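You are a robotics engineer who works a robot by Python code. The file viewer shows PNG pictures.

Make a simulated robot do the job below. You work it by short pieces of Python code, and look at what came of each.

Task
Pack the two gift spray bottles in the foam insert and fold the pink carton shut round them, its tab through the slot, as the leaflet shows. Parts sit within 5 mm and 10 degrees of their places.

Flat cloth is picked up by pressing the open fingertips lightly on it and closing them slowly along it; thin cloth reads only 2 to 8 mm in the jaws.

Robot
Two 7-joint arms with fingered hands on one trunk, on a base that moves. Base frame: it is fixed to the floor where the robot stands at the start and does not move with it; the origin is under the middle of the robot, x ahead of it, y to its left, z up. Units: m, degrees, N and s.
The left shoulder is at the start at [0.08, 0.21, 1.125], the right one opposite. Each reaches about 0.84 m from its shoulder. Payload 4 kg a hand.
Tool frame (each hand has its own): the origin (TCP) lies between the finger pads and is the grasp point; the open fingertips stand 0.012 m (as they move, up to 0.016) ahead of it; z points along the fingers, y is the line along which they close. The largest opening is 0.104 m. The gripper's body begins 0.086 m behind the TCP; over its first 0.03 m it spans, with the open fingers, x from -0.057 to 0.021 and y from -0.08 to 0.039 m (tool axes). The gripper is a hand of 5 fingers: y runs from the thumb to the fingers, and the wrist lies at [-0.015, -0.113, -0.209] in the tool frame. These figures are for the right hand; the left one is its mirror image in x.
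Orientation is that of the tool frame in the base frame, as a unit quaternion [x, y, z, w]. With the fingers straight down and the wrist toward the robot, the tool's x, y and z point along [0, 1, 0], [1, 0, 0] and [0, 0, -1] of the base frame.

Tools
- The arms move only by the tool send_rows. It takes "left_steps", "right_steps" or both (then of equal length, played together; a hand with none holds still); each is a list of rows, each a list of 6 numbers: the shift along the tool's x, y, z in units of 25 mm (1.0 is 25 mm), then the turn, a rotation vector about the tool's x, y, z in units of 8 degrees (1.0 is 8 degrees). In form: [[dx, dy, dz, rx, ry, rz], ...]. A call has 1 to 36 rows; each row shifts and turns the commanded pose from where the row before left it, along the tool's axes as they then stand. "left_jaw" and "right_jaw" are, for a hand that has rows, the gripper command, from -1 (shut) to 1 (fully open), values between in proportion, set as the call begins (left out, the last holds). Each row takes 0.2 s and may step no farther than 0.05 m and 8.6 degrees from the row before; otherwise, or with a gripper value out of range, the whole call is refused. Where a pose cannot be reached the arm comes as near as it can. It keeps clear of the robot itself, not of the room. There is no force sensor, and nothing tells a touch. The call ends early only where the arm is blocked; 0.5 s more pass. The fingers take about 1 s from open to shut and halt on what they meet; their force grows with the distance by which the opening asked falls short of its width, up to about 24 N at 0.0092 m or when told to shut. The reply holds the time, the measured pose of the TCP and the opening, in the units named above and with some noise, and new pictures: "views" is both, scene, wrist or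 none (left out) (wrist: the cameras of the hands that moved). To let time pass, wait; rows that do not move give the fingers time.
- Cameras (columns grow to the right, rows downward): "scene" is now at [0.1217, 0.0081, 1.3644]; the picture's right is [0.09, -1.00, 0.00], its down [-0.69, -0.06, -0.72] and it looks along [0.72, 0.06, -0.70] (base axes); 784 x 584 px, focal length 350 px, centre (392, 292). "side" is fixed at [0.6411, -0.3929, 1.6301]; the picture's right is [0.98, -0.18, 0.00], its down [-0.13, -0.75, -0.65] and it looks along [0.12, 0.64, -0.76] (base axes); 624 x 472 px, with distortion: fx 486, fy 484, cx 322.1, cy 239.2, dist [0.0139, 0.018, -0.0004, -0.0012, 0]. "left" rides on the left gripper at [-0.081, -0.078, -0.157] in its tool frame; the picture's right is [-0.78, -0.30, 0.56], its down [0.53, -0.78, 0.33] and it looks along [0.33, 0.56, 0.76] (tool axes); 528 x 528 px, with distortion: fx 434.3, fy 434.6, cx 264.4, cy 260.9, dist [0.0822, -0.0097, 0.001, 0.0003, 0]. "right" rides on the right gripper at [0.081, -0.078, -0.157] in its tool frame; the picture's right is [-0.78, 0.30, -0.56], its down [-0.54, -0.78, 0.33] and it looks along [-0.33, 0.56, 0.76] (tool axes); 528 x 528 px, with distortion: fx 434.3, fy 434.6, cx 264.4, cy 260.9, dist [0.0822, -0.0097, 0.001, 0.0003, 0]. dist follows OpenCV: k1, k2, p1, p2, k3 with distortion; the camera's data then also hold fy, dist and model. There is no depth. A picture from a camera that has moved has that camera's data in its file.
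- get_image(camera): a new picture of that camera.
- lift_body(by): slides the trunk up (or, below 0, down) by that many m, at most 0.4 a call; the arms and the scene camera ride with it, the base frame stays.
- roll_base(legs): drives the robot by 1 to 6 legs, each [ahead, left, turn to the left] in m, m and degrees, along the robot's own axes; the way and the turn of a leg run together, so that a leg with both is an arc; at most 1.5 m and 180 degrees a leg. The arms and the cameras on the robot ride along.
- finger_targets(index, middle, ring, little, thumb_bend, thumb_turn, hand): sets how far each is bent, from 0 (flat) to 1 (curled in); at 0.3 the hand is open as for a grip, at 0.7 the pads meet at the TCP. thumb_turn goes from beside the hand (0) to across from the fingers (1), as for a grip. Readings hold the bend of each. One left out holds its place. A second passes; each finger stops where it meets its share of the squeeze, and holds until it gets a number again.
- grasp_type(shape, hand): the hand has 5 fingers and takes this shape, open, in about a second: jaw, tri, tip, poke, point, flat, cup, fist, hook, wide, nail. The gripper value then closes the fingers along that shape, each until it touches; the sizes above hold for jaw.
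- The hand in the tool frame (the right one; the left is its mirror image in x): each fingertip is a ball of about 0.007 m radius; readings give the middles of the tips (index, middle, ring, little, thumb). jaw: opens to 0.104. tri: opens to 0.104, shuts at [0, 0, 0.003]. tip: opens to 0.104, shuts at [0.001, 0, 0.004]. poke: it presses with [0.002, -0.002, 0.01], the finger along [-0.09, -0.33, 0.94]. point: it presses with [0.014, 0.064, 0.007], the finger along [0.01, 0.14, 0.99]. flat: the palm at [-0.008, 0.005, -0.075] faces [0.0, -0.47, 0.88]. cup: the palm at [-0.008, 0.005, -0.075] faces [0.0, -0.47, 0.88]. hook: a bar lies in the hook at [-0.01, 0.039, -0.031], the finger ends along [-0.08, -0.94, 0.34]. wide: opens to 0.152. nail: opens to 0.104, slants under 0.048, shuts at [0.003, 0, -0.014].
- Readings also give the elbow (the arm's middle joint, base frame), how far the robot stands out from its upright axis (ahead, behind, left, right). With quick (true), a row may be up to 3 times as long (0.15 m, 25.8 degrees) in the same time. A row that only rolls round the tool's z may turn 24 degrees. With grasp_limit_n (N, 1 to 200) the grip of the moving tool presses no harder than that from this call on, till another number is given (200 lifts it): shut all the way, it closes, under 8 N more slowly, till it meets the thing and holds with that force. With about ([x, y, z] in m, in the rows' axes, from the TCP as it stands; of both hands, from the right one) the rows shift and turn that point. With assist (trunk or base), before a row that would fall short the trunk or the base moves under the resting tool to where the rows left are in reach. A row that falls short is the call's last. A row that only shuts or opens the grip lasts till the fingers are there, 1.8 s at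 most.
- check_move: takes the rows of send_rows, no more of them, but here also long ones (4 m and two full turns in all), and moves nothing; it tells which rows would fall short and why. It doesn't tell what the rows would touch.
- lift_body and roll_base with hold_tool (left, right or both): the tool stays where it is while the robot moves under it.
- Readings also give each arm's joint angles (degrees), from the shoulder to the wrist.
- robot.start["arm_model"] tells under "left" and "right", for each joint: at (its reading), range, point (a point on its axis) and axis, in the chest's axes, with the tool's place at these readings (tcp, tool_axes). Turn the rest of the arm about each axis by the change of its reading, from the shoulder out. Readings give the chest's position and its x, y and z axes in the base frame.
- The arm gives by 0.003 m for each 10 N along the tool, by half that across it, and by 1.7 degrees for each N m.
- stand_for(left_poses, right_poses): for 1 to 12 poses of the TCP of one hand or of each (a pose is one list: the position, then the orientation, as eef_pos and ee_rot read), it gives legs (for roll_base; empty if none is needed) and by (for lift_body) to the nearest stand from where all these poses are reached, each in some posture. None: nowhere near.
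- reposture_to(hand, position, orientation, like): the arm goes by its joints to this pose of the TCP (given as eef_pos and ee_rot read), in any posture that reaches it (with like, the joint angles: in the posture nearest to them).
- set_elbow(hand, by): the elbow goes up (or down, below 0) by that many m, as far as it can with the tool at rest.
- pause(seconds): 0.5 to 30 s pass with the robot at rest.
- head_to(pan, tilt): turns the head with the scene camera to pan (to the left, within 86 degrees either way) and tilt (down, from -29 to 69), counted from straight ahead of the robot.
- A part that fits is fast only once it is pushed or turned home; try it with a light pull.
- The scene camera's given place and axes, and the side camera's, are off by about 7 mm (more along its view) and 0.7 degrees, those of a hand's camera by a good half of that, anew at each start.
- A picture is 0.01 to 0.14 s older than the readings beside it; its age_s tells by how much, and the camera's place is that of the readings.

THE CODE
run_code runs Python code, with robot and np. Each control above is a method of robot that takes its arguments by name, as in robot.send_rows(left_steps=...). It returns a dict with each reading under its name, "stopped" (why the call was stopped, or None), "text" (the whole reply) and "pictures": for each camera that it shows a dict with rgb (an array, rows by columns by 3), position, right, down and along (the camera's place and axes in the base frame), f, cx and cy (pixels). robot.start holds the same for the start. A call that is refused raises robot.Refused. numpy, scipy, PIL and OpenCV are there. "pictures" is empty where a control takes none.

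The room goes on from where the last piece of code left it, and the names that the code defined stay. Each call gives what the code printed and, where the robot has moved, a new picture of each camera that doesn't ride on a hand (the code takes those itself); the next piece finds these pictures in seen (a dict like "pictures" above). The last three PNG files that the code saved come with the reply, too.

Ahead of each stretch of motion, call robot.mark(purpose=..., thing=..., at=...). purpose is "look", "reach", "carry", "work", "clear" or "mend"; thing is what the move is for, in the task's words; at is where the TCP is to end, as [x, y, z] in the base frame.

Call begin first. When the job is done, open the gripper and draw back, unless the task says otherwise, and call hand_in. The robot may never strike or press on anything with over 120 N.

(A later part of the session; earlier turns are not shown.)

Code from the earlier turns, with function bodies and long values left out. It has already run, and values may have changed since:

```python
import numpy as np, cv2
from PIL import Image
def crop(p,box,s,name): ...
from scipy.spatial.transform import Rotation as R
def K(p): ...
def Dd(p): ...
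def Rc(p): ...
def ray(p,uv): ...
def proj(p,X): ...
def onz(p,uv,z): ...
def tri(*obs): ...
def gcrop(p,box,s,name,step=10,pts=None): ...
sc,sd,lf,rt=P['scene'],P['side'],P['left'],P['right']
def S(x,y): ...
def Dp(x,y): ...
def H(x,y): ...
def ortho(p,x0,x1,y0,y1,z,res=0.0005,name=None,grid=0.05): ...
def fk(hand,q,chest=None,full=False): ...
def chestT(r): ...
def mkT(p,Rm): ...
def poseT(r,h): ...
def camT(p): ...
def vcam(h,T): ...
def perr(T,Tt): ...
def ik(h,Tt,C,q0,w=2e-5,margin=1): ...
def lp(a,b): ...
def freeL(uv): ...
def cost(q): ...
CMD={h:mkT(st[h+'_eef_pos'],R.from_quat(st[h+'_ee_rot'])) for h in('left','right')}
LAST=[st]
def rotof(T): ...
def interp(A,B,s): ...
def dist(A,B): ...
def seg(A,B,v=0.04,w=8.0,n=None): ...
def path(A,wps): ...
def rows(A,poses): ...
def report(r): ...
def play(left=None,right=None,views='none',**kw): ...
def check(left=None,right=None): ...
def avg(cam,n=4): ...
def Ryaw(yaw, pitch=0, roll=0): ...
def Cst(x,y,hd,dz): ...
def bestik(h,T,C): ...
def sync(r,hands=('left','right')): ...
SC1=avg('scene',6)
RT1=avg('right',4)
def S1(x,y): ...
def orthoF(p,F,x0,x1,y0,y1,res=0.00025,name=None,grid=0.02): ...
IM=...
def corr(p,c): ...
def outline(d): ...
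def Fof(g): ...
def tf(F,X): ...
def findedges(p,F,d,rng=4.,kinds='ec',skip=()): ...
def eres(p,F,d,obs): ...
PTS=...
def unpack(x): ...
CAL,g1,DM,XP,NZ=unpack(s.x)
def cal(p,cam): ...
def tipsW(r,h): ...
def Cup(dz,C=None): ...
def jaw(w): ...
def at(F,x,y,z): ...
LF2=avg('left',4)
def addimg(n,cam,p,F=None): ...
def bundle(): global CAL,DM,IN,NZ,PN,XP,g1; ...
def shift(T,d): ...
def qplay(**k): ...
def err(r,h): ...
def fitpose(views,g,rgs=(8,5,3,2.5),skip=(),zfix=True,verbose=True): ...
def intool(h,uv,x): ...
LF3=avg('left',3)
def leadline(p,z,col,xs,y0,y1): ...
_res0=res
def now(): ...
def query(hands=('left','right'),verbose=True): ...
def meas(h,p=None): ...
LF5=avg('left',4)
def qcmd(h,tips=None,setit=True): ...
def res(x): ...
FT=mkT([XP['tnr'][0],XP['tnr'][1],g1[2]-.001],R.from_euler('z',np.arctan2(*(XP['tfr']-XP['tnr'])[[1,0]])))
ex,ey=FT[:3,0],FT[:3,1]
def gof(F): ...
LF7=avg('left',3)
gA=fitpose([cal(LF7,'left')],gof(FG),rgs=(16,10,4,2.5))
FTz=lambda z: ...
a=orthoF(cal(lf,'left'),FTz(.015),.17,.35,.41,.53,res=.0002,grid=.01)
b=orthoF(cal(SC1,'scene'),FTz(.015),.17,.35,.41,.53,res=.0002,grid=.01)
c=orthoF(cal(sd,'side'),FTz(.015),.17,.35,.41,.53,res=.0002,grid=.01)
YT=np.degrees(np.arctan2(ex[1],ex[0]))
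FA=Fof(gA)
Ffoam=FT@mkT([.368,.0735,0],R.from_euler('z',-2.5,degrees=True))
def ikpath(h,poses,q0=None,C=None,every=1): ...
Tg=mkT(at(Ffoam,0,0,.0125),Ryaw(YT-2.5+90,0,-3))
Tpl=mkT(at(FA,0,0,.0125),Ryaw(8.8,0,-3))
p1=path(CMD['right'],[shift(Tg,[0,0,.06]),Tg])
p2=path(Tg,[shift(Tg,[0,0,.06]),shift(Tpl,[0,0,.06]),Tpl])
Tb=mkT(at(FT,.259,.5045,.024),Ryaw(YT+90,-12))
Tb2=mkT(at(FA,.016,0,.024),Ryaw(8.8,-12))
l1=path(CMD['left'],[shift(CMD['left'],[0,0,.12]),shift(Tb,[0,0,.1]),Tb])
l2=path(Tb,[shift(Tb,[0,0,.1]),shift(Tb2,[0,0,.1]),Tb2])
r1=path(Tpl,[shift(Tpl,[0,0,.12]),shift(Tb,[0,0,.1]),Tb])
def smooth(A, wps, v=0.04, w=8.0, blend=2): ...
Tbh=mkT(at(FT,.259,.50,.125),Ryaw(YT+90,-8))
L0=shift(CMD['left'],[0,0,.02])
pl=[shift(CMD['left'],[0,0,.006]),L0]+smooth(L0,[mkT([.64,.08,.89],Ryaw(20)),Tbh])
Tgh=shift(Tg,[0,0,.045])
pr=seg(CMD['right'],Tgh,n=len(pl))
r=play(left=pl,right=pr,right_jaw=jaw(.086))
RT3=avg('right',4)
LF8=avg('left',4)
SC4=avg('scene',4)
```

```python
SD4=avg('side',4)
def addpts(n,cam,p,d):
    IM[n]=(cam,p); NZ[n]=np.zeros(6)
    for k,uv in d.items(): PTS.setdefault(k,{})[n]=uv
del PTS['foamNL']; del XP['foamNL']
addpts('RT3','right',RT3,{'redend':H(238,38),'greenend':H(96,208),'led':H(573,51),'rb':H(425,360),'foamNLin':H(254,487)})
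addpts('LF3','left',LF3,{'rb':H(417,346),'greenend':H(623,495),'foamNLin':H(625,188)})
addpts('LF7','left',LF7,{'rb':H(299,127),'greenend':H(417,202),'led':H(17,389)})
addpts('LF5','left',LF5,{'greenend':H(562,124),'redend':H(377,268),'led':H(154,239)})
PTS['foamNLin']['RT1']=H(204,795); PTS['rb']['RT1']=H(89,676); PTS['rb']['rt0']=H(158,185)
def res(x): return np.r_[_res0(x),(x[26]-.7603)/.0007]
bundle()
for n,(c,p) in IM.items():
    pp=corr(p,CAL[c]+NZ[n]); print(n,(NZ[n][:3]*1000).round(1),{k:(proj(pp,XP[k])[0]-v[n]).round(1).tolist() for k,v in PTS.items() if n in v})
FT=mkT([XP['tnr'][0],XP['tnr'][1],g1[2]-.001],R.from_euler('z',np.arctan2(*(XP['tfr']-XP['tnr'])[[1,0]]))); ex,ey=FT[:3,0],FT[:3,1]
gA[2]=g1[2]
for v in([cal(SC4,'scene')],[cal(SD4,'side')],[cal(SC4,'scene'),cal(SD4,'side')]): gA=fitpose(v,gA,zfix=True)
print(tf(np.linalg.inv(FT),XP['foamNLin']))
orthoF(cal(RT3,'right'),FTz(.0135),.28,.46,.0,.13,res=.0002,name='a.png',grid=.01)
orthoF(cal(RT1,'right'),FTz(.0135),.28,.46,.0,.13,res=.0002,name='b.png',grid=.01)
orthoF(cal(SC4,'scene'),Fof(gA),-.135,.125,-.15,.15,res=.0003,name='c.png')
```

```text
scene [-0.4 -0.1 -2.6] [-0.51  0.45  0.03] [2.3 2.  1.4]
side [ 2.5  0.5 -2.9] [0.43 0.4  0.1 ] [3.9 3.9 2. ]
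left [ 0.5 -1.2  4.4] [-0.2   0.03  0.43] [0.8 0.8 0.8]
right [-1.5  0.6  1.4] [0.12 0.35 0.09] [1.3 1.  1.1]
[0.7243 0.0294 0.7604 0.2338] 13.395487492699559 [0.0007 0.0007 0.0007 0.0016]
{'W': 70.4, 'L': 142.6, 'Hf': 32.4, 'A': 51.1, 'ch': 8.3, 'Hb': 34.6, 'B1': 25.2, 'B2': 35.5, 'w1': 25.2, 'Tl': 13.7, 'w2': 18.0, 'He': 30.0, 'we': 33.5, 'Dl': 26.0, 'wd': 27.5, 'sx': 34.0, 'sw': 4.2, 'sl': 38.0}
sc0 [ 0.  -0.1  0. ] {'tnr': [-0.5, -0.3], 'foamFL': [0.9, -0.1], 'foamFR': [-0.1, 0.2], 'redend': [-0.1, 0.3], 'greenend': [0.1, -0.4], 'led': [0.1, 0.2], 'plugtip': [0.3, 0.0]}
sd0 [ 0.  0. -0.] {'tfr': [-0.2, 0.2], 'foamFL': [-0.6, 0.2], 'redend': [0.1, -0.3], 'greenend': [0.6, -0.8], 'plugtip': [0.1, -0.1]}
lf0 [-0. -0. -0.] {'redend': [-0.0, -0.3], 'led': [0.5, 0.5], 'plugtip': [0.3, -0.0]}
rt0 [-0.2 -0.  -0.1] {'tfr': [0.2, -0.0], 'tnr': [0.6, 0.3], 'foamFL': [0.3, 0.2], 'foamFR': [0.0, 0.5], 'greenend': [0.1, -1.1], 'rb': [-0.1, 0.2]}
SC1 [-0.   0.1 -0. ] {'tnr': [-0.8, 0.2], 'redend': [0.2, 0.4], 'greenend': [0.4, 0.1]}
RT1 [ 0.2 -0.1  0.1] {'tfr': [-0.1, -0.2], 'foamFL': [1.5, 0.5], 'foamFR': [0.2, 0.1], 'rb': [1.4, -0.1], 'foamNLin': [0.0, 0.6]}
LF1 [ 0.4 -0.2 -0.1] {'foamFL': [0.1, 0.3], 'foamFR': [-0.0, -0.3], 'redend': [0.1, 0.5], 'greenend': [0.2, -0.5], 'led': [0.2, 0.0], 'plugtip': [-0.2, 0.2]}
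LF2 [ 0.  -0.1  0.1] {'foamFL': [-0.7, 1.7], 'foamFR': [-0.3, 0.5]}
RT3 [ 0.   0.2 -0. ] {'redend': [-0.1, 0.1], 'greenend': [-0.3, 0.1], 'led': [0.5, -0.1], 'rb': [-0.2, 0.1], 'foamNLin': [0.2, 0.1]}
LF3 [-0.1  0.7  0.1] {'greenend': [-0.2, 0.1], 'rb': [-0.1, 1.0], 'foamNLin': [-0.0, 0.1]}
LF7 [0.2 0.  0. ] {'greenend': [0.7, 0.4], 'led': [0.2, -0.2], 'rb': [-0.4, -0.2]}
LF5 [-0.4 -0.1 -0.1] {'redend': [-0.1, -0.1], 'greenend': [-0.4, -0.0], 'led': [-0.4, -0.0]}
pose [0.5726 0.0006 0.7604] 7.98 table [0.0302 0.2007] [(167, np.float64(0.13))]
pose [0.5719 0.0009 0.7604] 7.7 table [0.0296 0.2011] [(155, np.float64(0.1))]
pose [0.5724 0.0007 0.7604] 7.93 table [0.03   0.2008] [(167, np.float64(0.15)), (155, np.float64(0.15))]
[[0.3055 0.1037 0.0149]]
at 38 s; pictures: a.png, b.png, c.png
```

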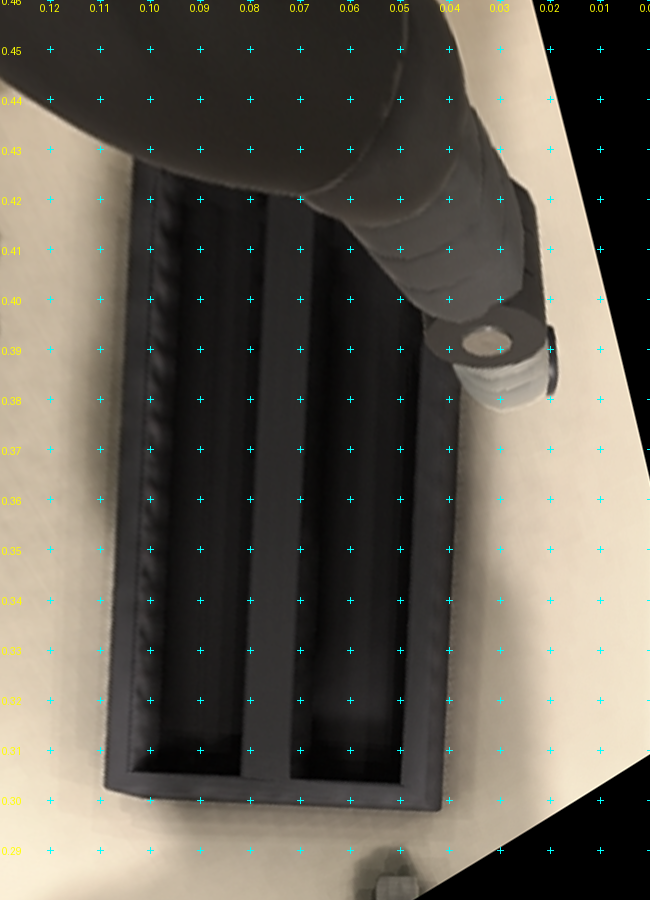

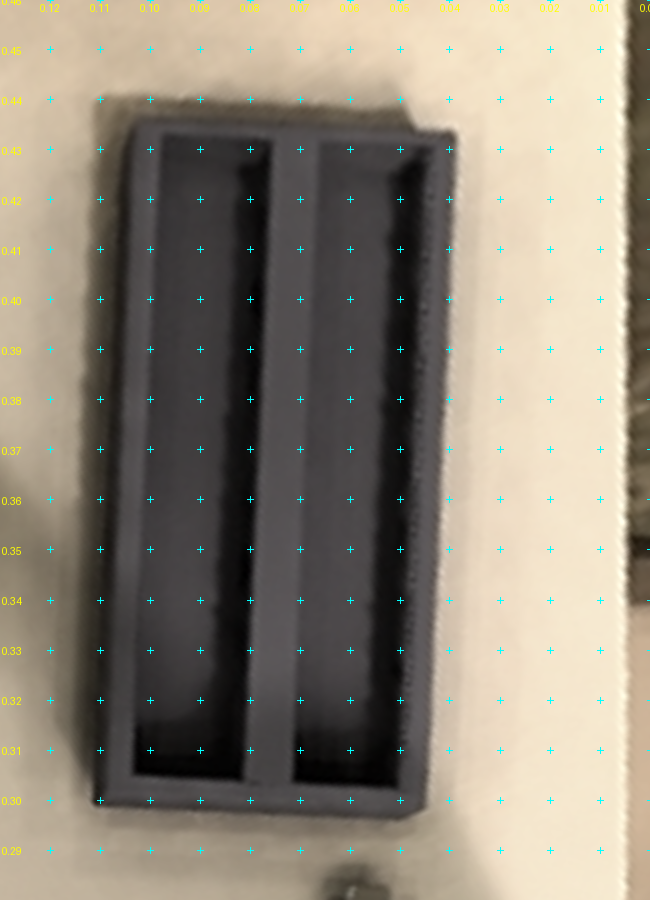

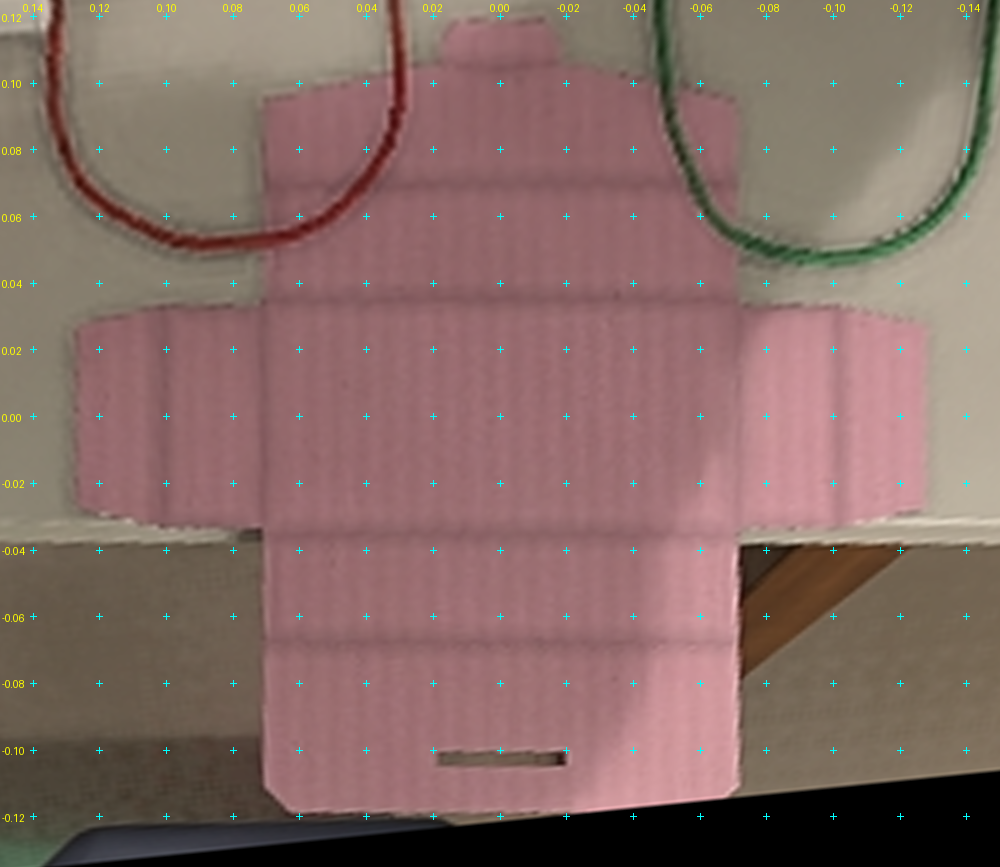

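```python
FA=Fof(gA); Ffoam=FT@mkT([.368,.074,0],R.from_euler('z',-2.4,degrees=True))
Tg=mkT(at(Ffoam,-.003,0,.0135),Ryaw(YT-2.4+90,0,-3))
robot.mark(purpose='reach',thing='foam insert',at=Tg[:3,3].tolist())
r=play(right=path(CMD['right'],[(shift(Tg,[0,0,.01]),.02),Tg]),right_jaw=jaw(.078))
print(tf(np.linalg.inv(Ffoam),tipsW(r,'right')))
r=play(right=[Tg],right_jaw=-1,grasp_limit_n=8); print(r['right_fingertips'],r['right_bend'])
RT4=avg('right',3); crop(RT4,(0,0,528,528),2,'a.png')
```

```text
left pos [0.7587 0.3288 0.8826] err mm [ 1.3 -0.1 -1.9] deg 0.2 gap 0.0903 q [28.9, 92.6, -97.5, 76.3, 73.6, -103.8, 134.4]
right pos [ 0.9233 -0.079   0.7718] err mm [ 1.7  0.1 -1.1] deg 0.2 gap 0.0791 q [15.8, 65.8, -25.9, 21.8, 60.7, -85.5, -96.8]
[[-0.0066  0.0457  0.008 ]
 [ 0.0096  0.046   0.0094]
 [ 0.0256  0.047   0.0131]
 [ 0.0399  0.0467  0.0285]
 [-0.0009 -0.0476  0.009 ]]
left pos [0.7587 0.3288 0.8826] err mm [ 1.3 -0.1 -1.9] deg 0.2 gap 0.0903 q [28.9, 92.6, -97.5, 76.2, 73.6, -103.8, 134.4]
right pos [ 0.9234 -0.0791  0.7719] err mm [ 1.8 -0.  -1. ] deg 0.2 gap 0.0619 q [15.8, 65.8, -25.9, 21.8, 60.7, -85.6, -96.8]
[[0.0062, 0.0378, 0.004], [-0.0108, 0.0364, 0.0041], [-0.0289, 0.0354, 0.0002], [-0.0433, 0.0427, -0.0127], [0.0004, -0.0402, 0.0023]] [0.47, 0.48, 0.49, 0.44, 0.45, 0.99]
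at 41 s; pictures: scene, side, a.png
```

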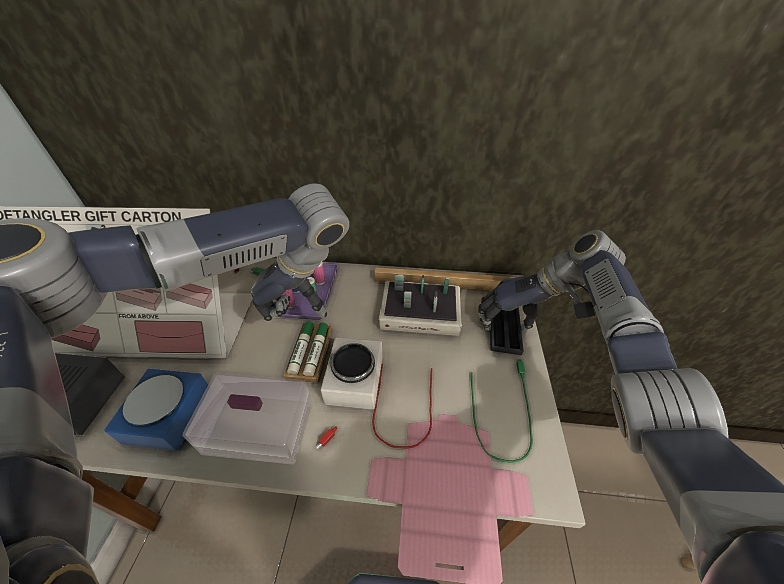

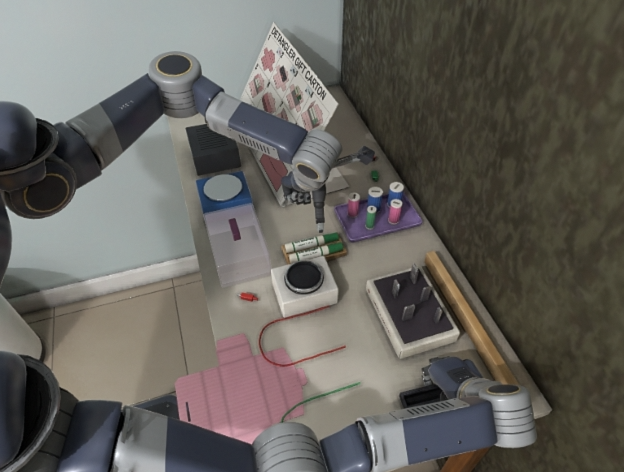

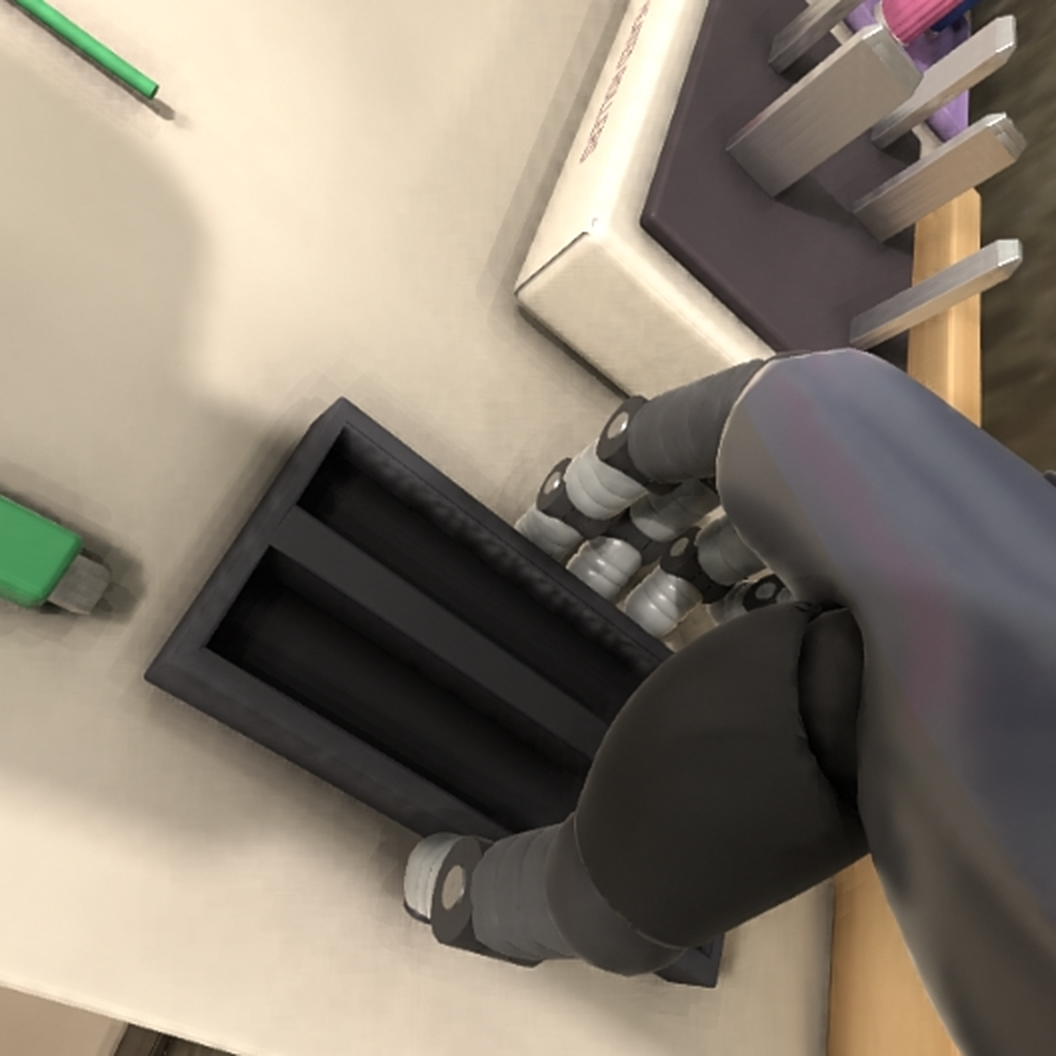

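```python
Tgrip=meas('right',RT4)
orthoF(cal(RT4,'right'),Ffoam@mkT([0,0,.0147],R.identity()),-.08,.08,-.05,.05,res=.00015,name='a.png',grid=.01)
print(tf(np.linalg.inv(Ffoam),np.array([onz(cal(RT4,'right'),uv,FT[2,3]+.0147) for uv in (H(345,428),H(298,506),H(271,545),H(205,646),H(342,397))])))
print(tf(np.linalg.inv(Ffoam),np.array([onz(cal(RT3,'right'),uv,FT[2,3]+.0147) for uv in (H(254,487),H(208,563),H(183,600),H(125,690),H(251,466))])))
print(tf(np.linalg.inv(Ffoam),np.array([onz(cal(RT1,'right'),uv,FT[2,3]+.0147) for uv in (H(204,795),H(245,817),H(262,826),H(297,849),H(336,584),H(370,605),H(381,614),H(410,636))])))
```

```text
[[-0.0646  0.0249  0.0147]
 [-0.0649  0.004   0.0147]
 [-0.0656 -0.0058  0.0147]
 [-0.0665 -0.0277  0.0147]
 [-0.0682  0.0308  0.0147]]
[[-0.0639  0.0273  0.0147]
 [-0.0635  0.005   0.0147]
 [-0.0638 -0.0052  0.0147]
 [-0.0638 -0.0271  0.0147]
 [-0.067   0.0317  0.0147]]
[[-0.0636  0.0276  0.0147]
 [-0.0633  0.0053  0.0147]
 [-0.0631 -0.0042  0.0147]
 [-0.0644 -0.0252  0.0147]
 [ 0.0637  0.0265  0.0147]
 [ 0.0648  0.0036  0.0147]
 [ 0.064  -0.0046  0.0147]
 [ 0.0629 -0.0261  0.0147]]
at 41 s; pictures: a.png
```

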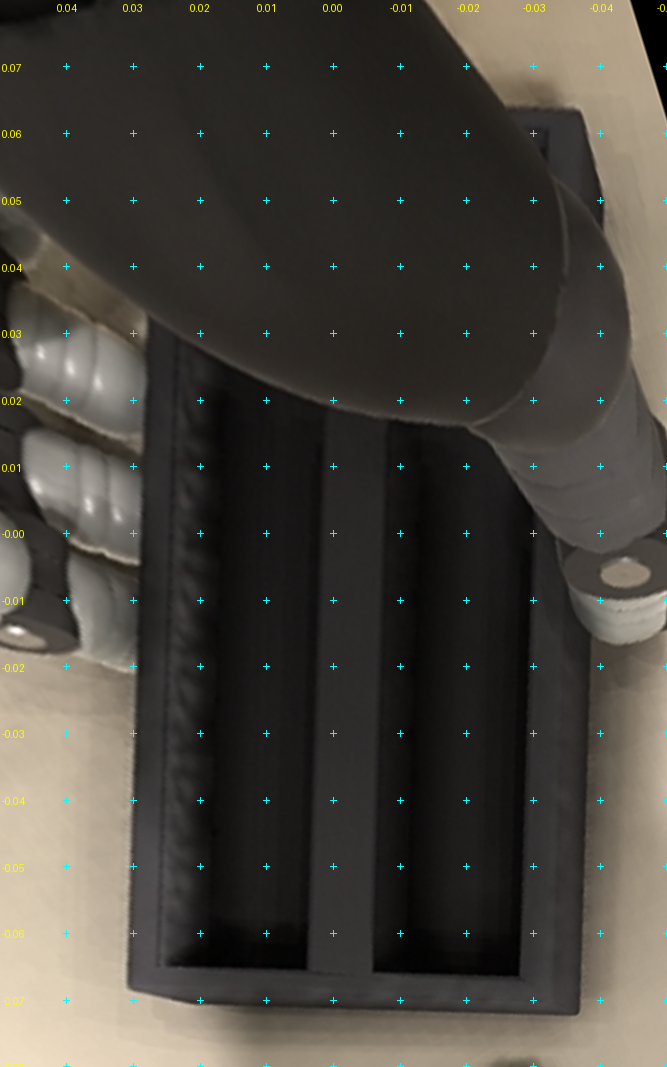

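```python
Rz=lambda a:R.from_euler('z',a,degrees=True)
Trel=np.linalg.inv(Tgrip)@Ffoam@mkT([-.0015,-.003,0],Rz(-1.7))
def foamT(F,z,dx=0,dy=0,da=0): return F@mkT([dx,dy,z],Rz(-90+da))@np.linalg.inv(Trel)
Tpl=foamT(FA,.014)
pr=smooth(CMD['right'],[(shift(CMD['right'],[-.004,0,.03]),.015),shift(interp(CMD['right'],Tpl,.2),[0,0,.065]),(shift(Tpl,[0,0,.04]),.035),(Tpl,.02)],blend=1)
_=check(right=pr+[foamT(FA,0)])
robot.mark(purpose='carry',thing='foam insert',at=foamT(FA,0)[:3,3].tolist())
r=play(right=pr)
RT5=avg('right',4); crop(RT5,(0,0,528,528),2,'a.png')
gR=fitpose([cal(RT5,'right')],gA)
```

```text
every row is in reach
right fingertips at the last pose, as now bent (base frame): [[0.611, 0.017, 0.77], [0.613, 0.0, 0.77], [0.616, -0.017, 0.775], [0.625, -0.03, 0.788], [0.536, -0.001, 0.771]]
left pos [0.7586 0.3293 0.8825] err mm [ 1.2  0.4 -2. ] deg 0.2 gap 0.0903 q [28.8, 92.9, -97.3, 75.9, 73.9, -104.1, 134.0]
right pos [0.5754 0.0055 0.7879] err mm [0.  0.8 0.3] deg 0.2 gap 0.0603 q [6.2, -15.2, -48.8, 129.3, -35.0, -88.2, 28.6]
pose [0.5713 0.0012 0.7604] 7.98 table [0.029  0.2014] [(65, np.float64(0.3))]
at 45 s; pictures: scene, side, a.png
```

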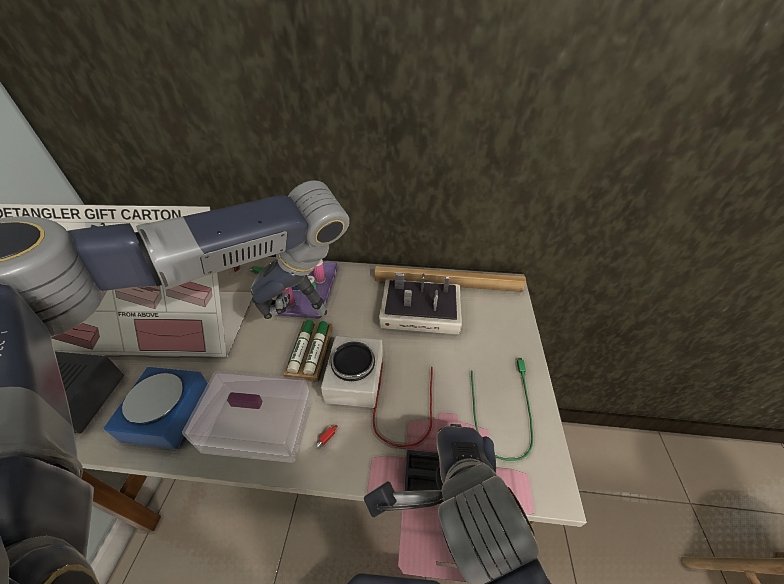

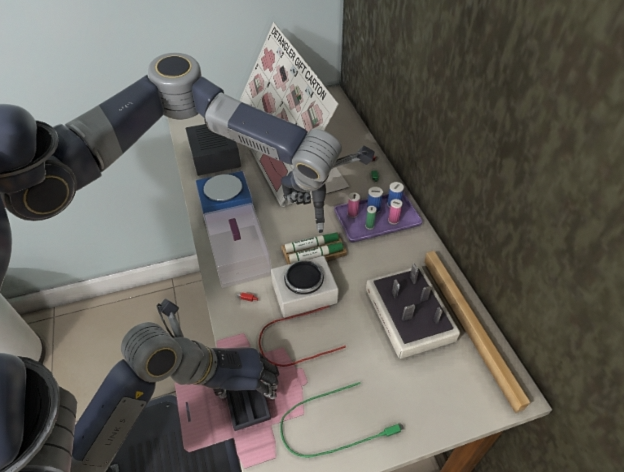

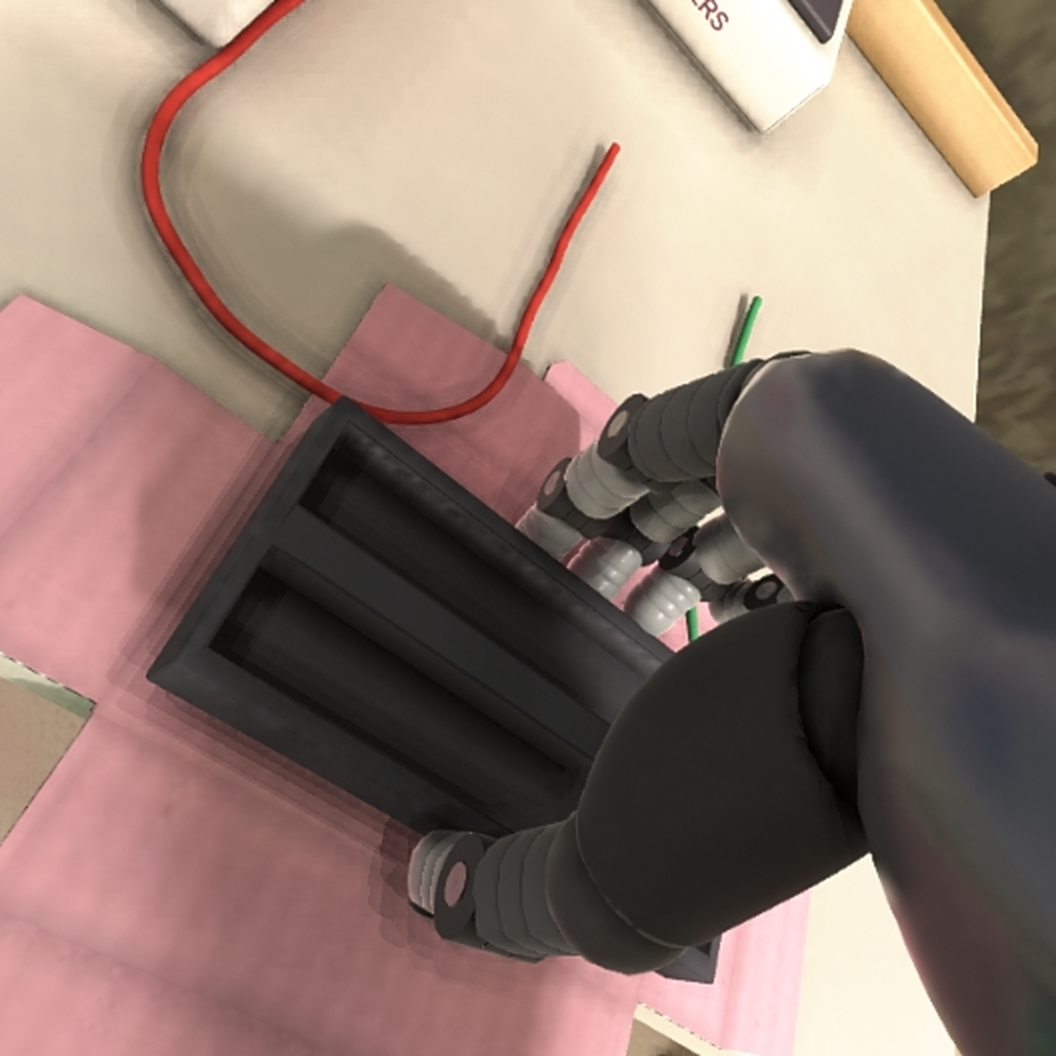

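```python
FR=Fof(gR); Tm=meas('right',RT5); Ff=Tm@Trel
print(np.linalg.inv(FR)@Ff)
orthoF(cal(RT5,'right'),Ff@mkT([0,0,.0147],R.identity()),-.08,.08,-.05,.05,res=.00015,name='a.png',grid=.01)
off=(Tm-CMD['right'])[:3,3]; print(off)
Tset=shift(foamT(FR,0.0003),[-off[0]*.5,-off[1]*.5,0])
r=play(right=seg(CMD['right'],Tset,v=.005))
RT6=avg('right',4); crop(RT6,(0,0,528,528),2,'b.png'); gR2=fitpose([cal(RT6,'right')],gR)
print(np.linalg.inv(Fof(gR2))@meas('right',RT6)@Trel)
orthoF(cal(RT6,'right'),Fof(gR2),-.06,.06,-.09,.09,res=.00015,name='c.png',grid=.01)
```

```text
[[-0.0012  1.      0.0047  0.0021]
 [-1.     -0.0011 -0.0043  0.0016]
 [-0.0043 -0.0047  1.      0.0139]
 [ 0.      0.      0.      1.    ]]
[ 0.0008  0.0022 -0.0001]
left pos [0.7584 0.3293 0.8826] err mm [ 1.   0.4 -1.9] deg 0.2 gap 0.0903 q [28.8, 92.9, -97.3, 75.8, 73.9, -104.1, 134.0]
right pos [0.5742 0.0047 0.7752] err mm [0.3 0.7 1.3] deg 0.3 gap 0.0603 q [5.5, -18.4, -46.6, 127.8, -35.9, -83.6, 28.6]
pose [0.5714 0.0013 0.7604] 7.97 table [0.0291 0.2016] [(94, np.float64(0.25))]
[[-0.0004  1.      0.0019 -0.0001]
 [-1.     -0.0004 -0.0028  0.0014]
 [-0.0028 -0.0019  1.      0.0014]
 [ 0.      0.      0.      1.    ]]
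at 46 s; pictures: scene, side, a.png, b.png, c.png
```

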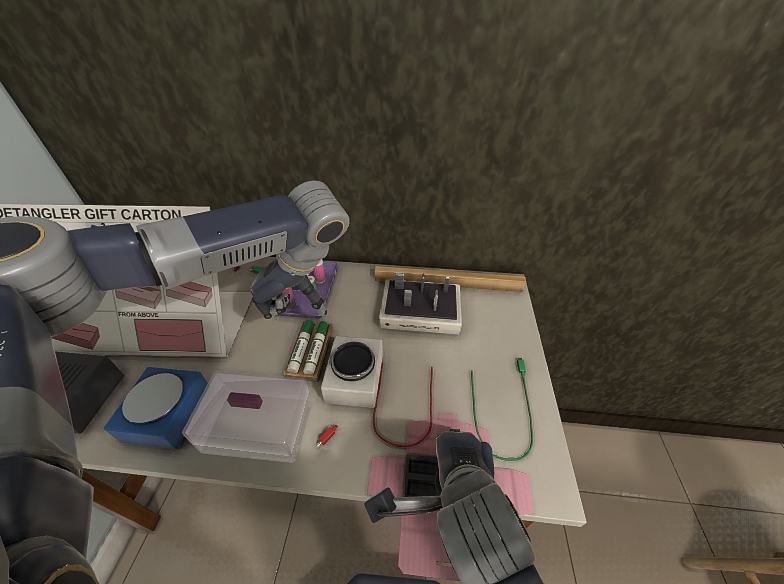

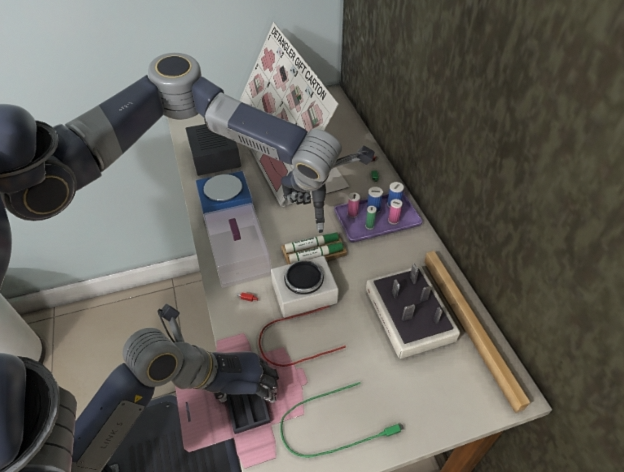

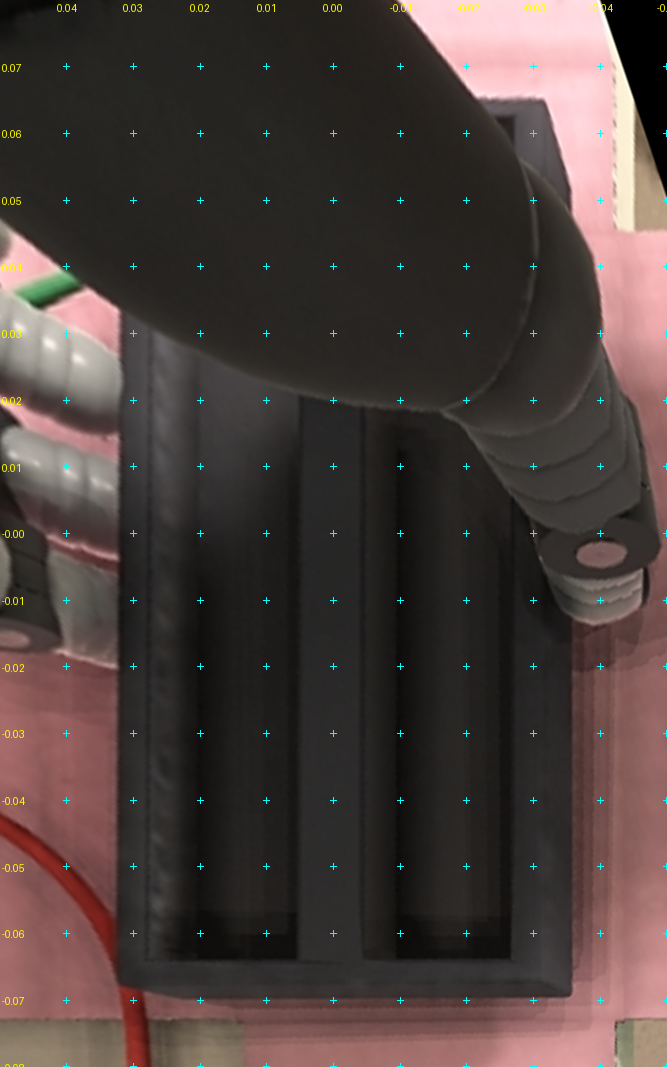

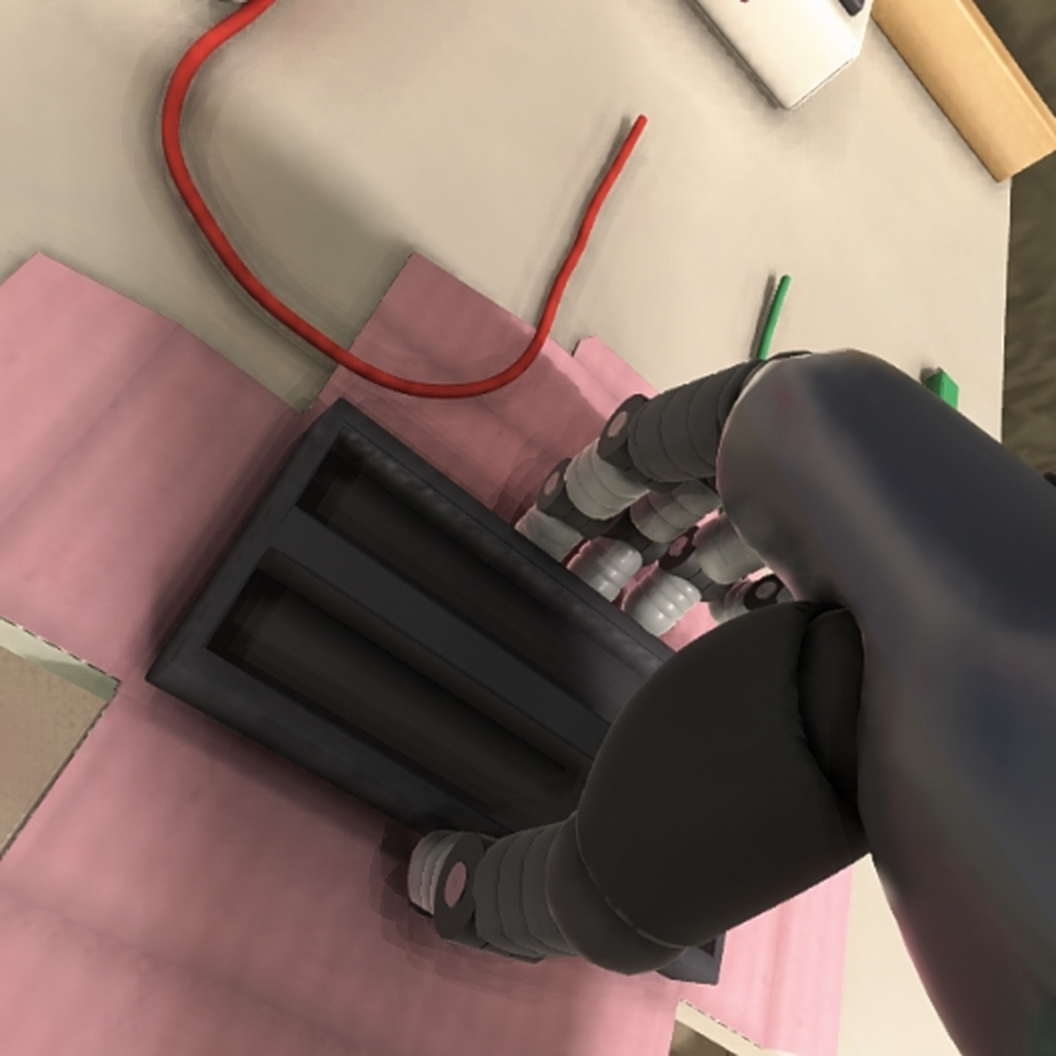

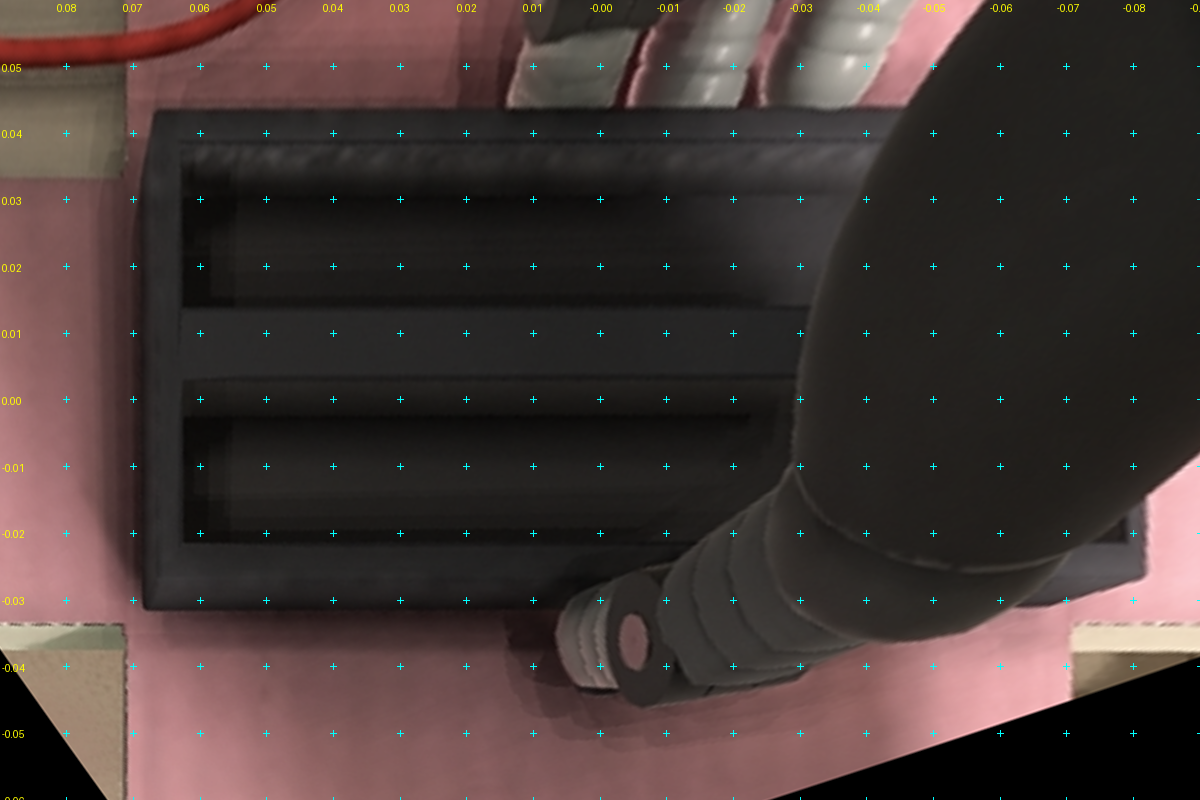

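```python
Tpk=mkT([.61,-.20,.88],Ryaw(85,10))
robot.mark(purpose='clear',thing='foam insert',at=Tpk[:3,3].tolist())
r=qplay(right=[CMD['right']],right_jaw=jaw(.08),grasp_limit_n=200)
T1=shift(CMD['right'],[0,0,.035])
pr=path(CMD['right'],[(T1,.018)])+smooth(T1,[shift(interp(T1,Tpk,.25),[0,0,.03]),Tpk],blend=1)
_=check(right=pr)
r=play(right=pr)
RT7=avg('right',4); crop(RT7,(0,0,528,528),2,'a.png'); SC5=avg('scene',4); SD5=avg('side',4); LF8=avg('left',4)
gA=fitpose([cal(SC5,'scene'),cal(SD5,'side'),cal(RT7,'right')],gA)
orthoF(cal(SC5,'scene'),Fof(gA)@mkT([0,0,.0147],R.identity()),-.06,.06,-.09,.09,res=.00015,name='b.png',grid=.01)
orthoF(cal(LF8,'left'),FTz(.016),.17,.35,.41,.55,res=.00018,grid=.01,name='c.png')
```

```text
right hand would fall short: row 5, 6, 7, 8, 9, 10, 11, 12, 13 (row 5: the arm would meet the robot's body; short by 0.007 m and 2.0 degrees; another posture of the arm reaches the last pose; with assist the robot looks for a place from which the rows are in reach)
right fingertips at the last pose, as now bent (base frame): [[0.608, -0.153, 0.884], [0.625, -0.154, 0.884], [0.641, -0.155, 0.888], [0.657, -0.158, 0.903], [0.606, -0.246, 0.869]]
left pos [0.7586 0.3292 0.8825] err mm [ 1.2  0.3 -2. ] deg 0.2 gap 0.0903 q [28.8, 92.9, -97.3, 75.9, 73.9, -104.1, 134.0]
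right pos [ 0.5824 -0.0412  0.8505] err mm [-27.6 158.8 -29.5] deg 58.9 gap 0.0806 q [14.7, -11.9, -34.6, 144.4, -7.3, -95.5, -4.3]
pose [0.573  0.0012 0.7604] 8.11 table [0.0306 0.2013] [(134, np.float64(0.27)), (187, np.float64(0.3)), (94, np.float64(0.59))]
at 49 s; pictures: scene, side, a.png, b.png, c.png
```

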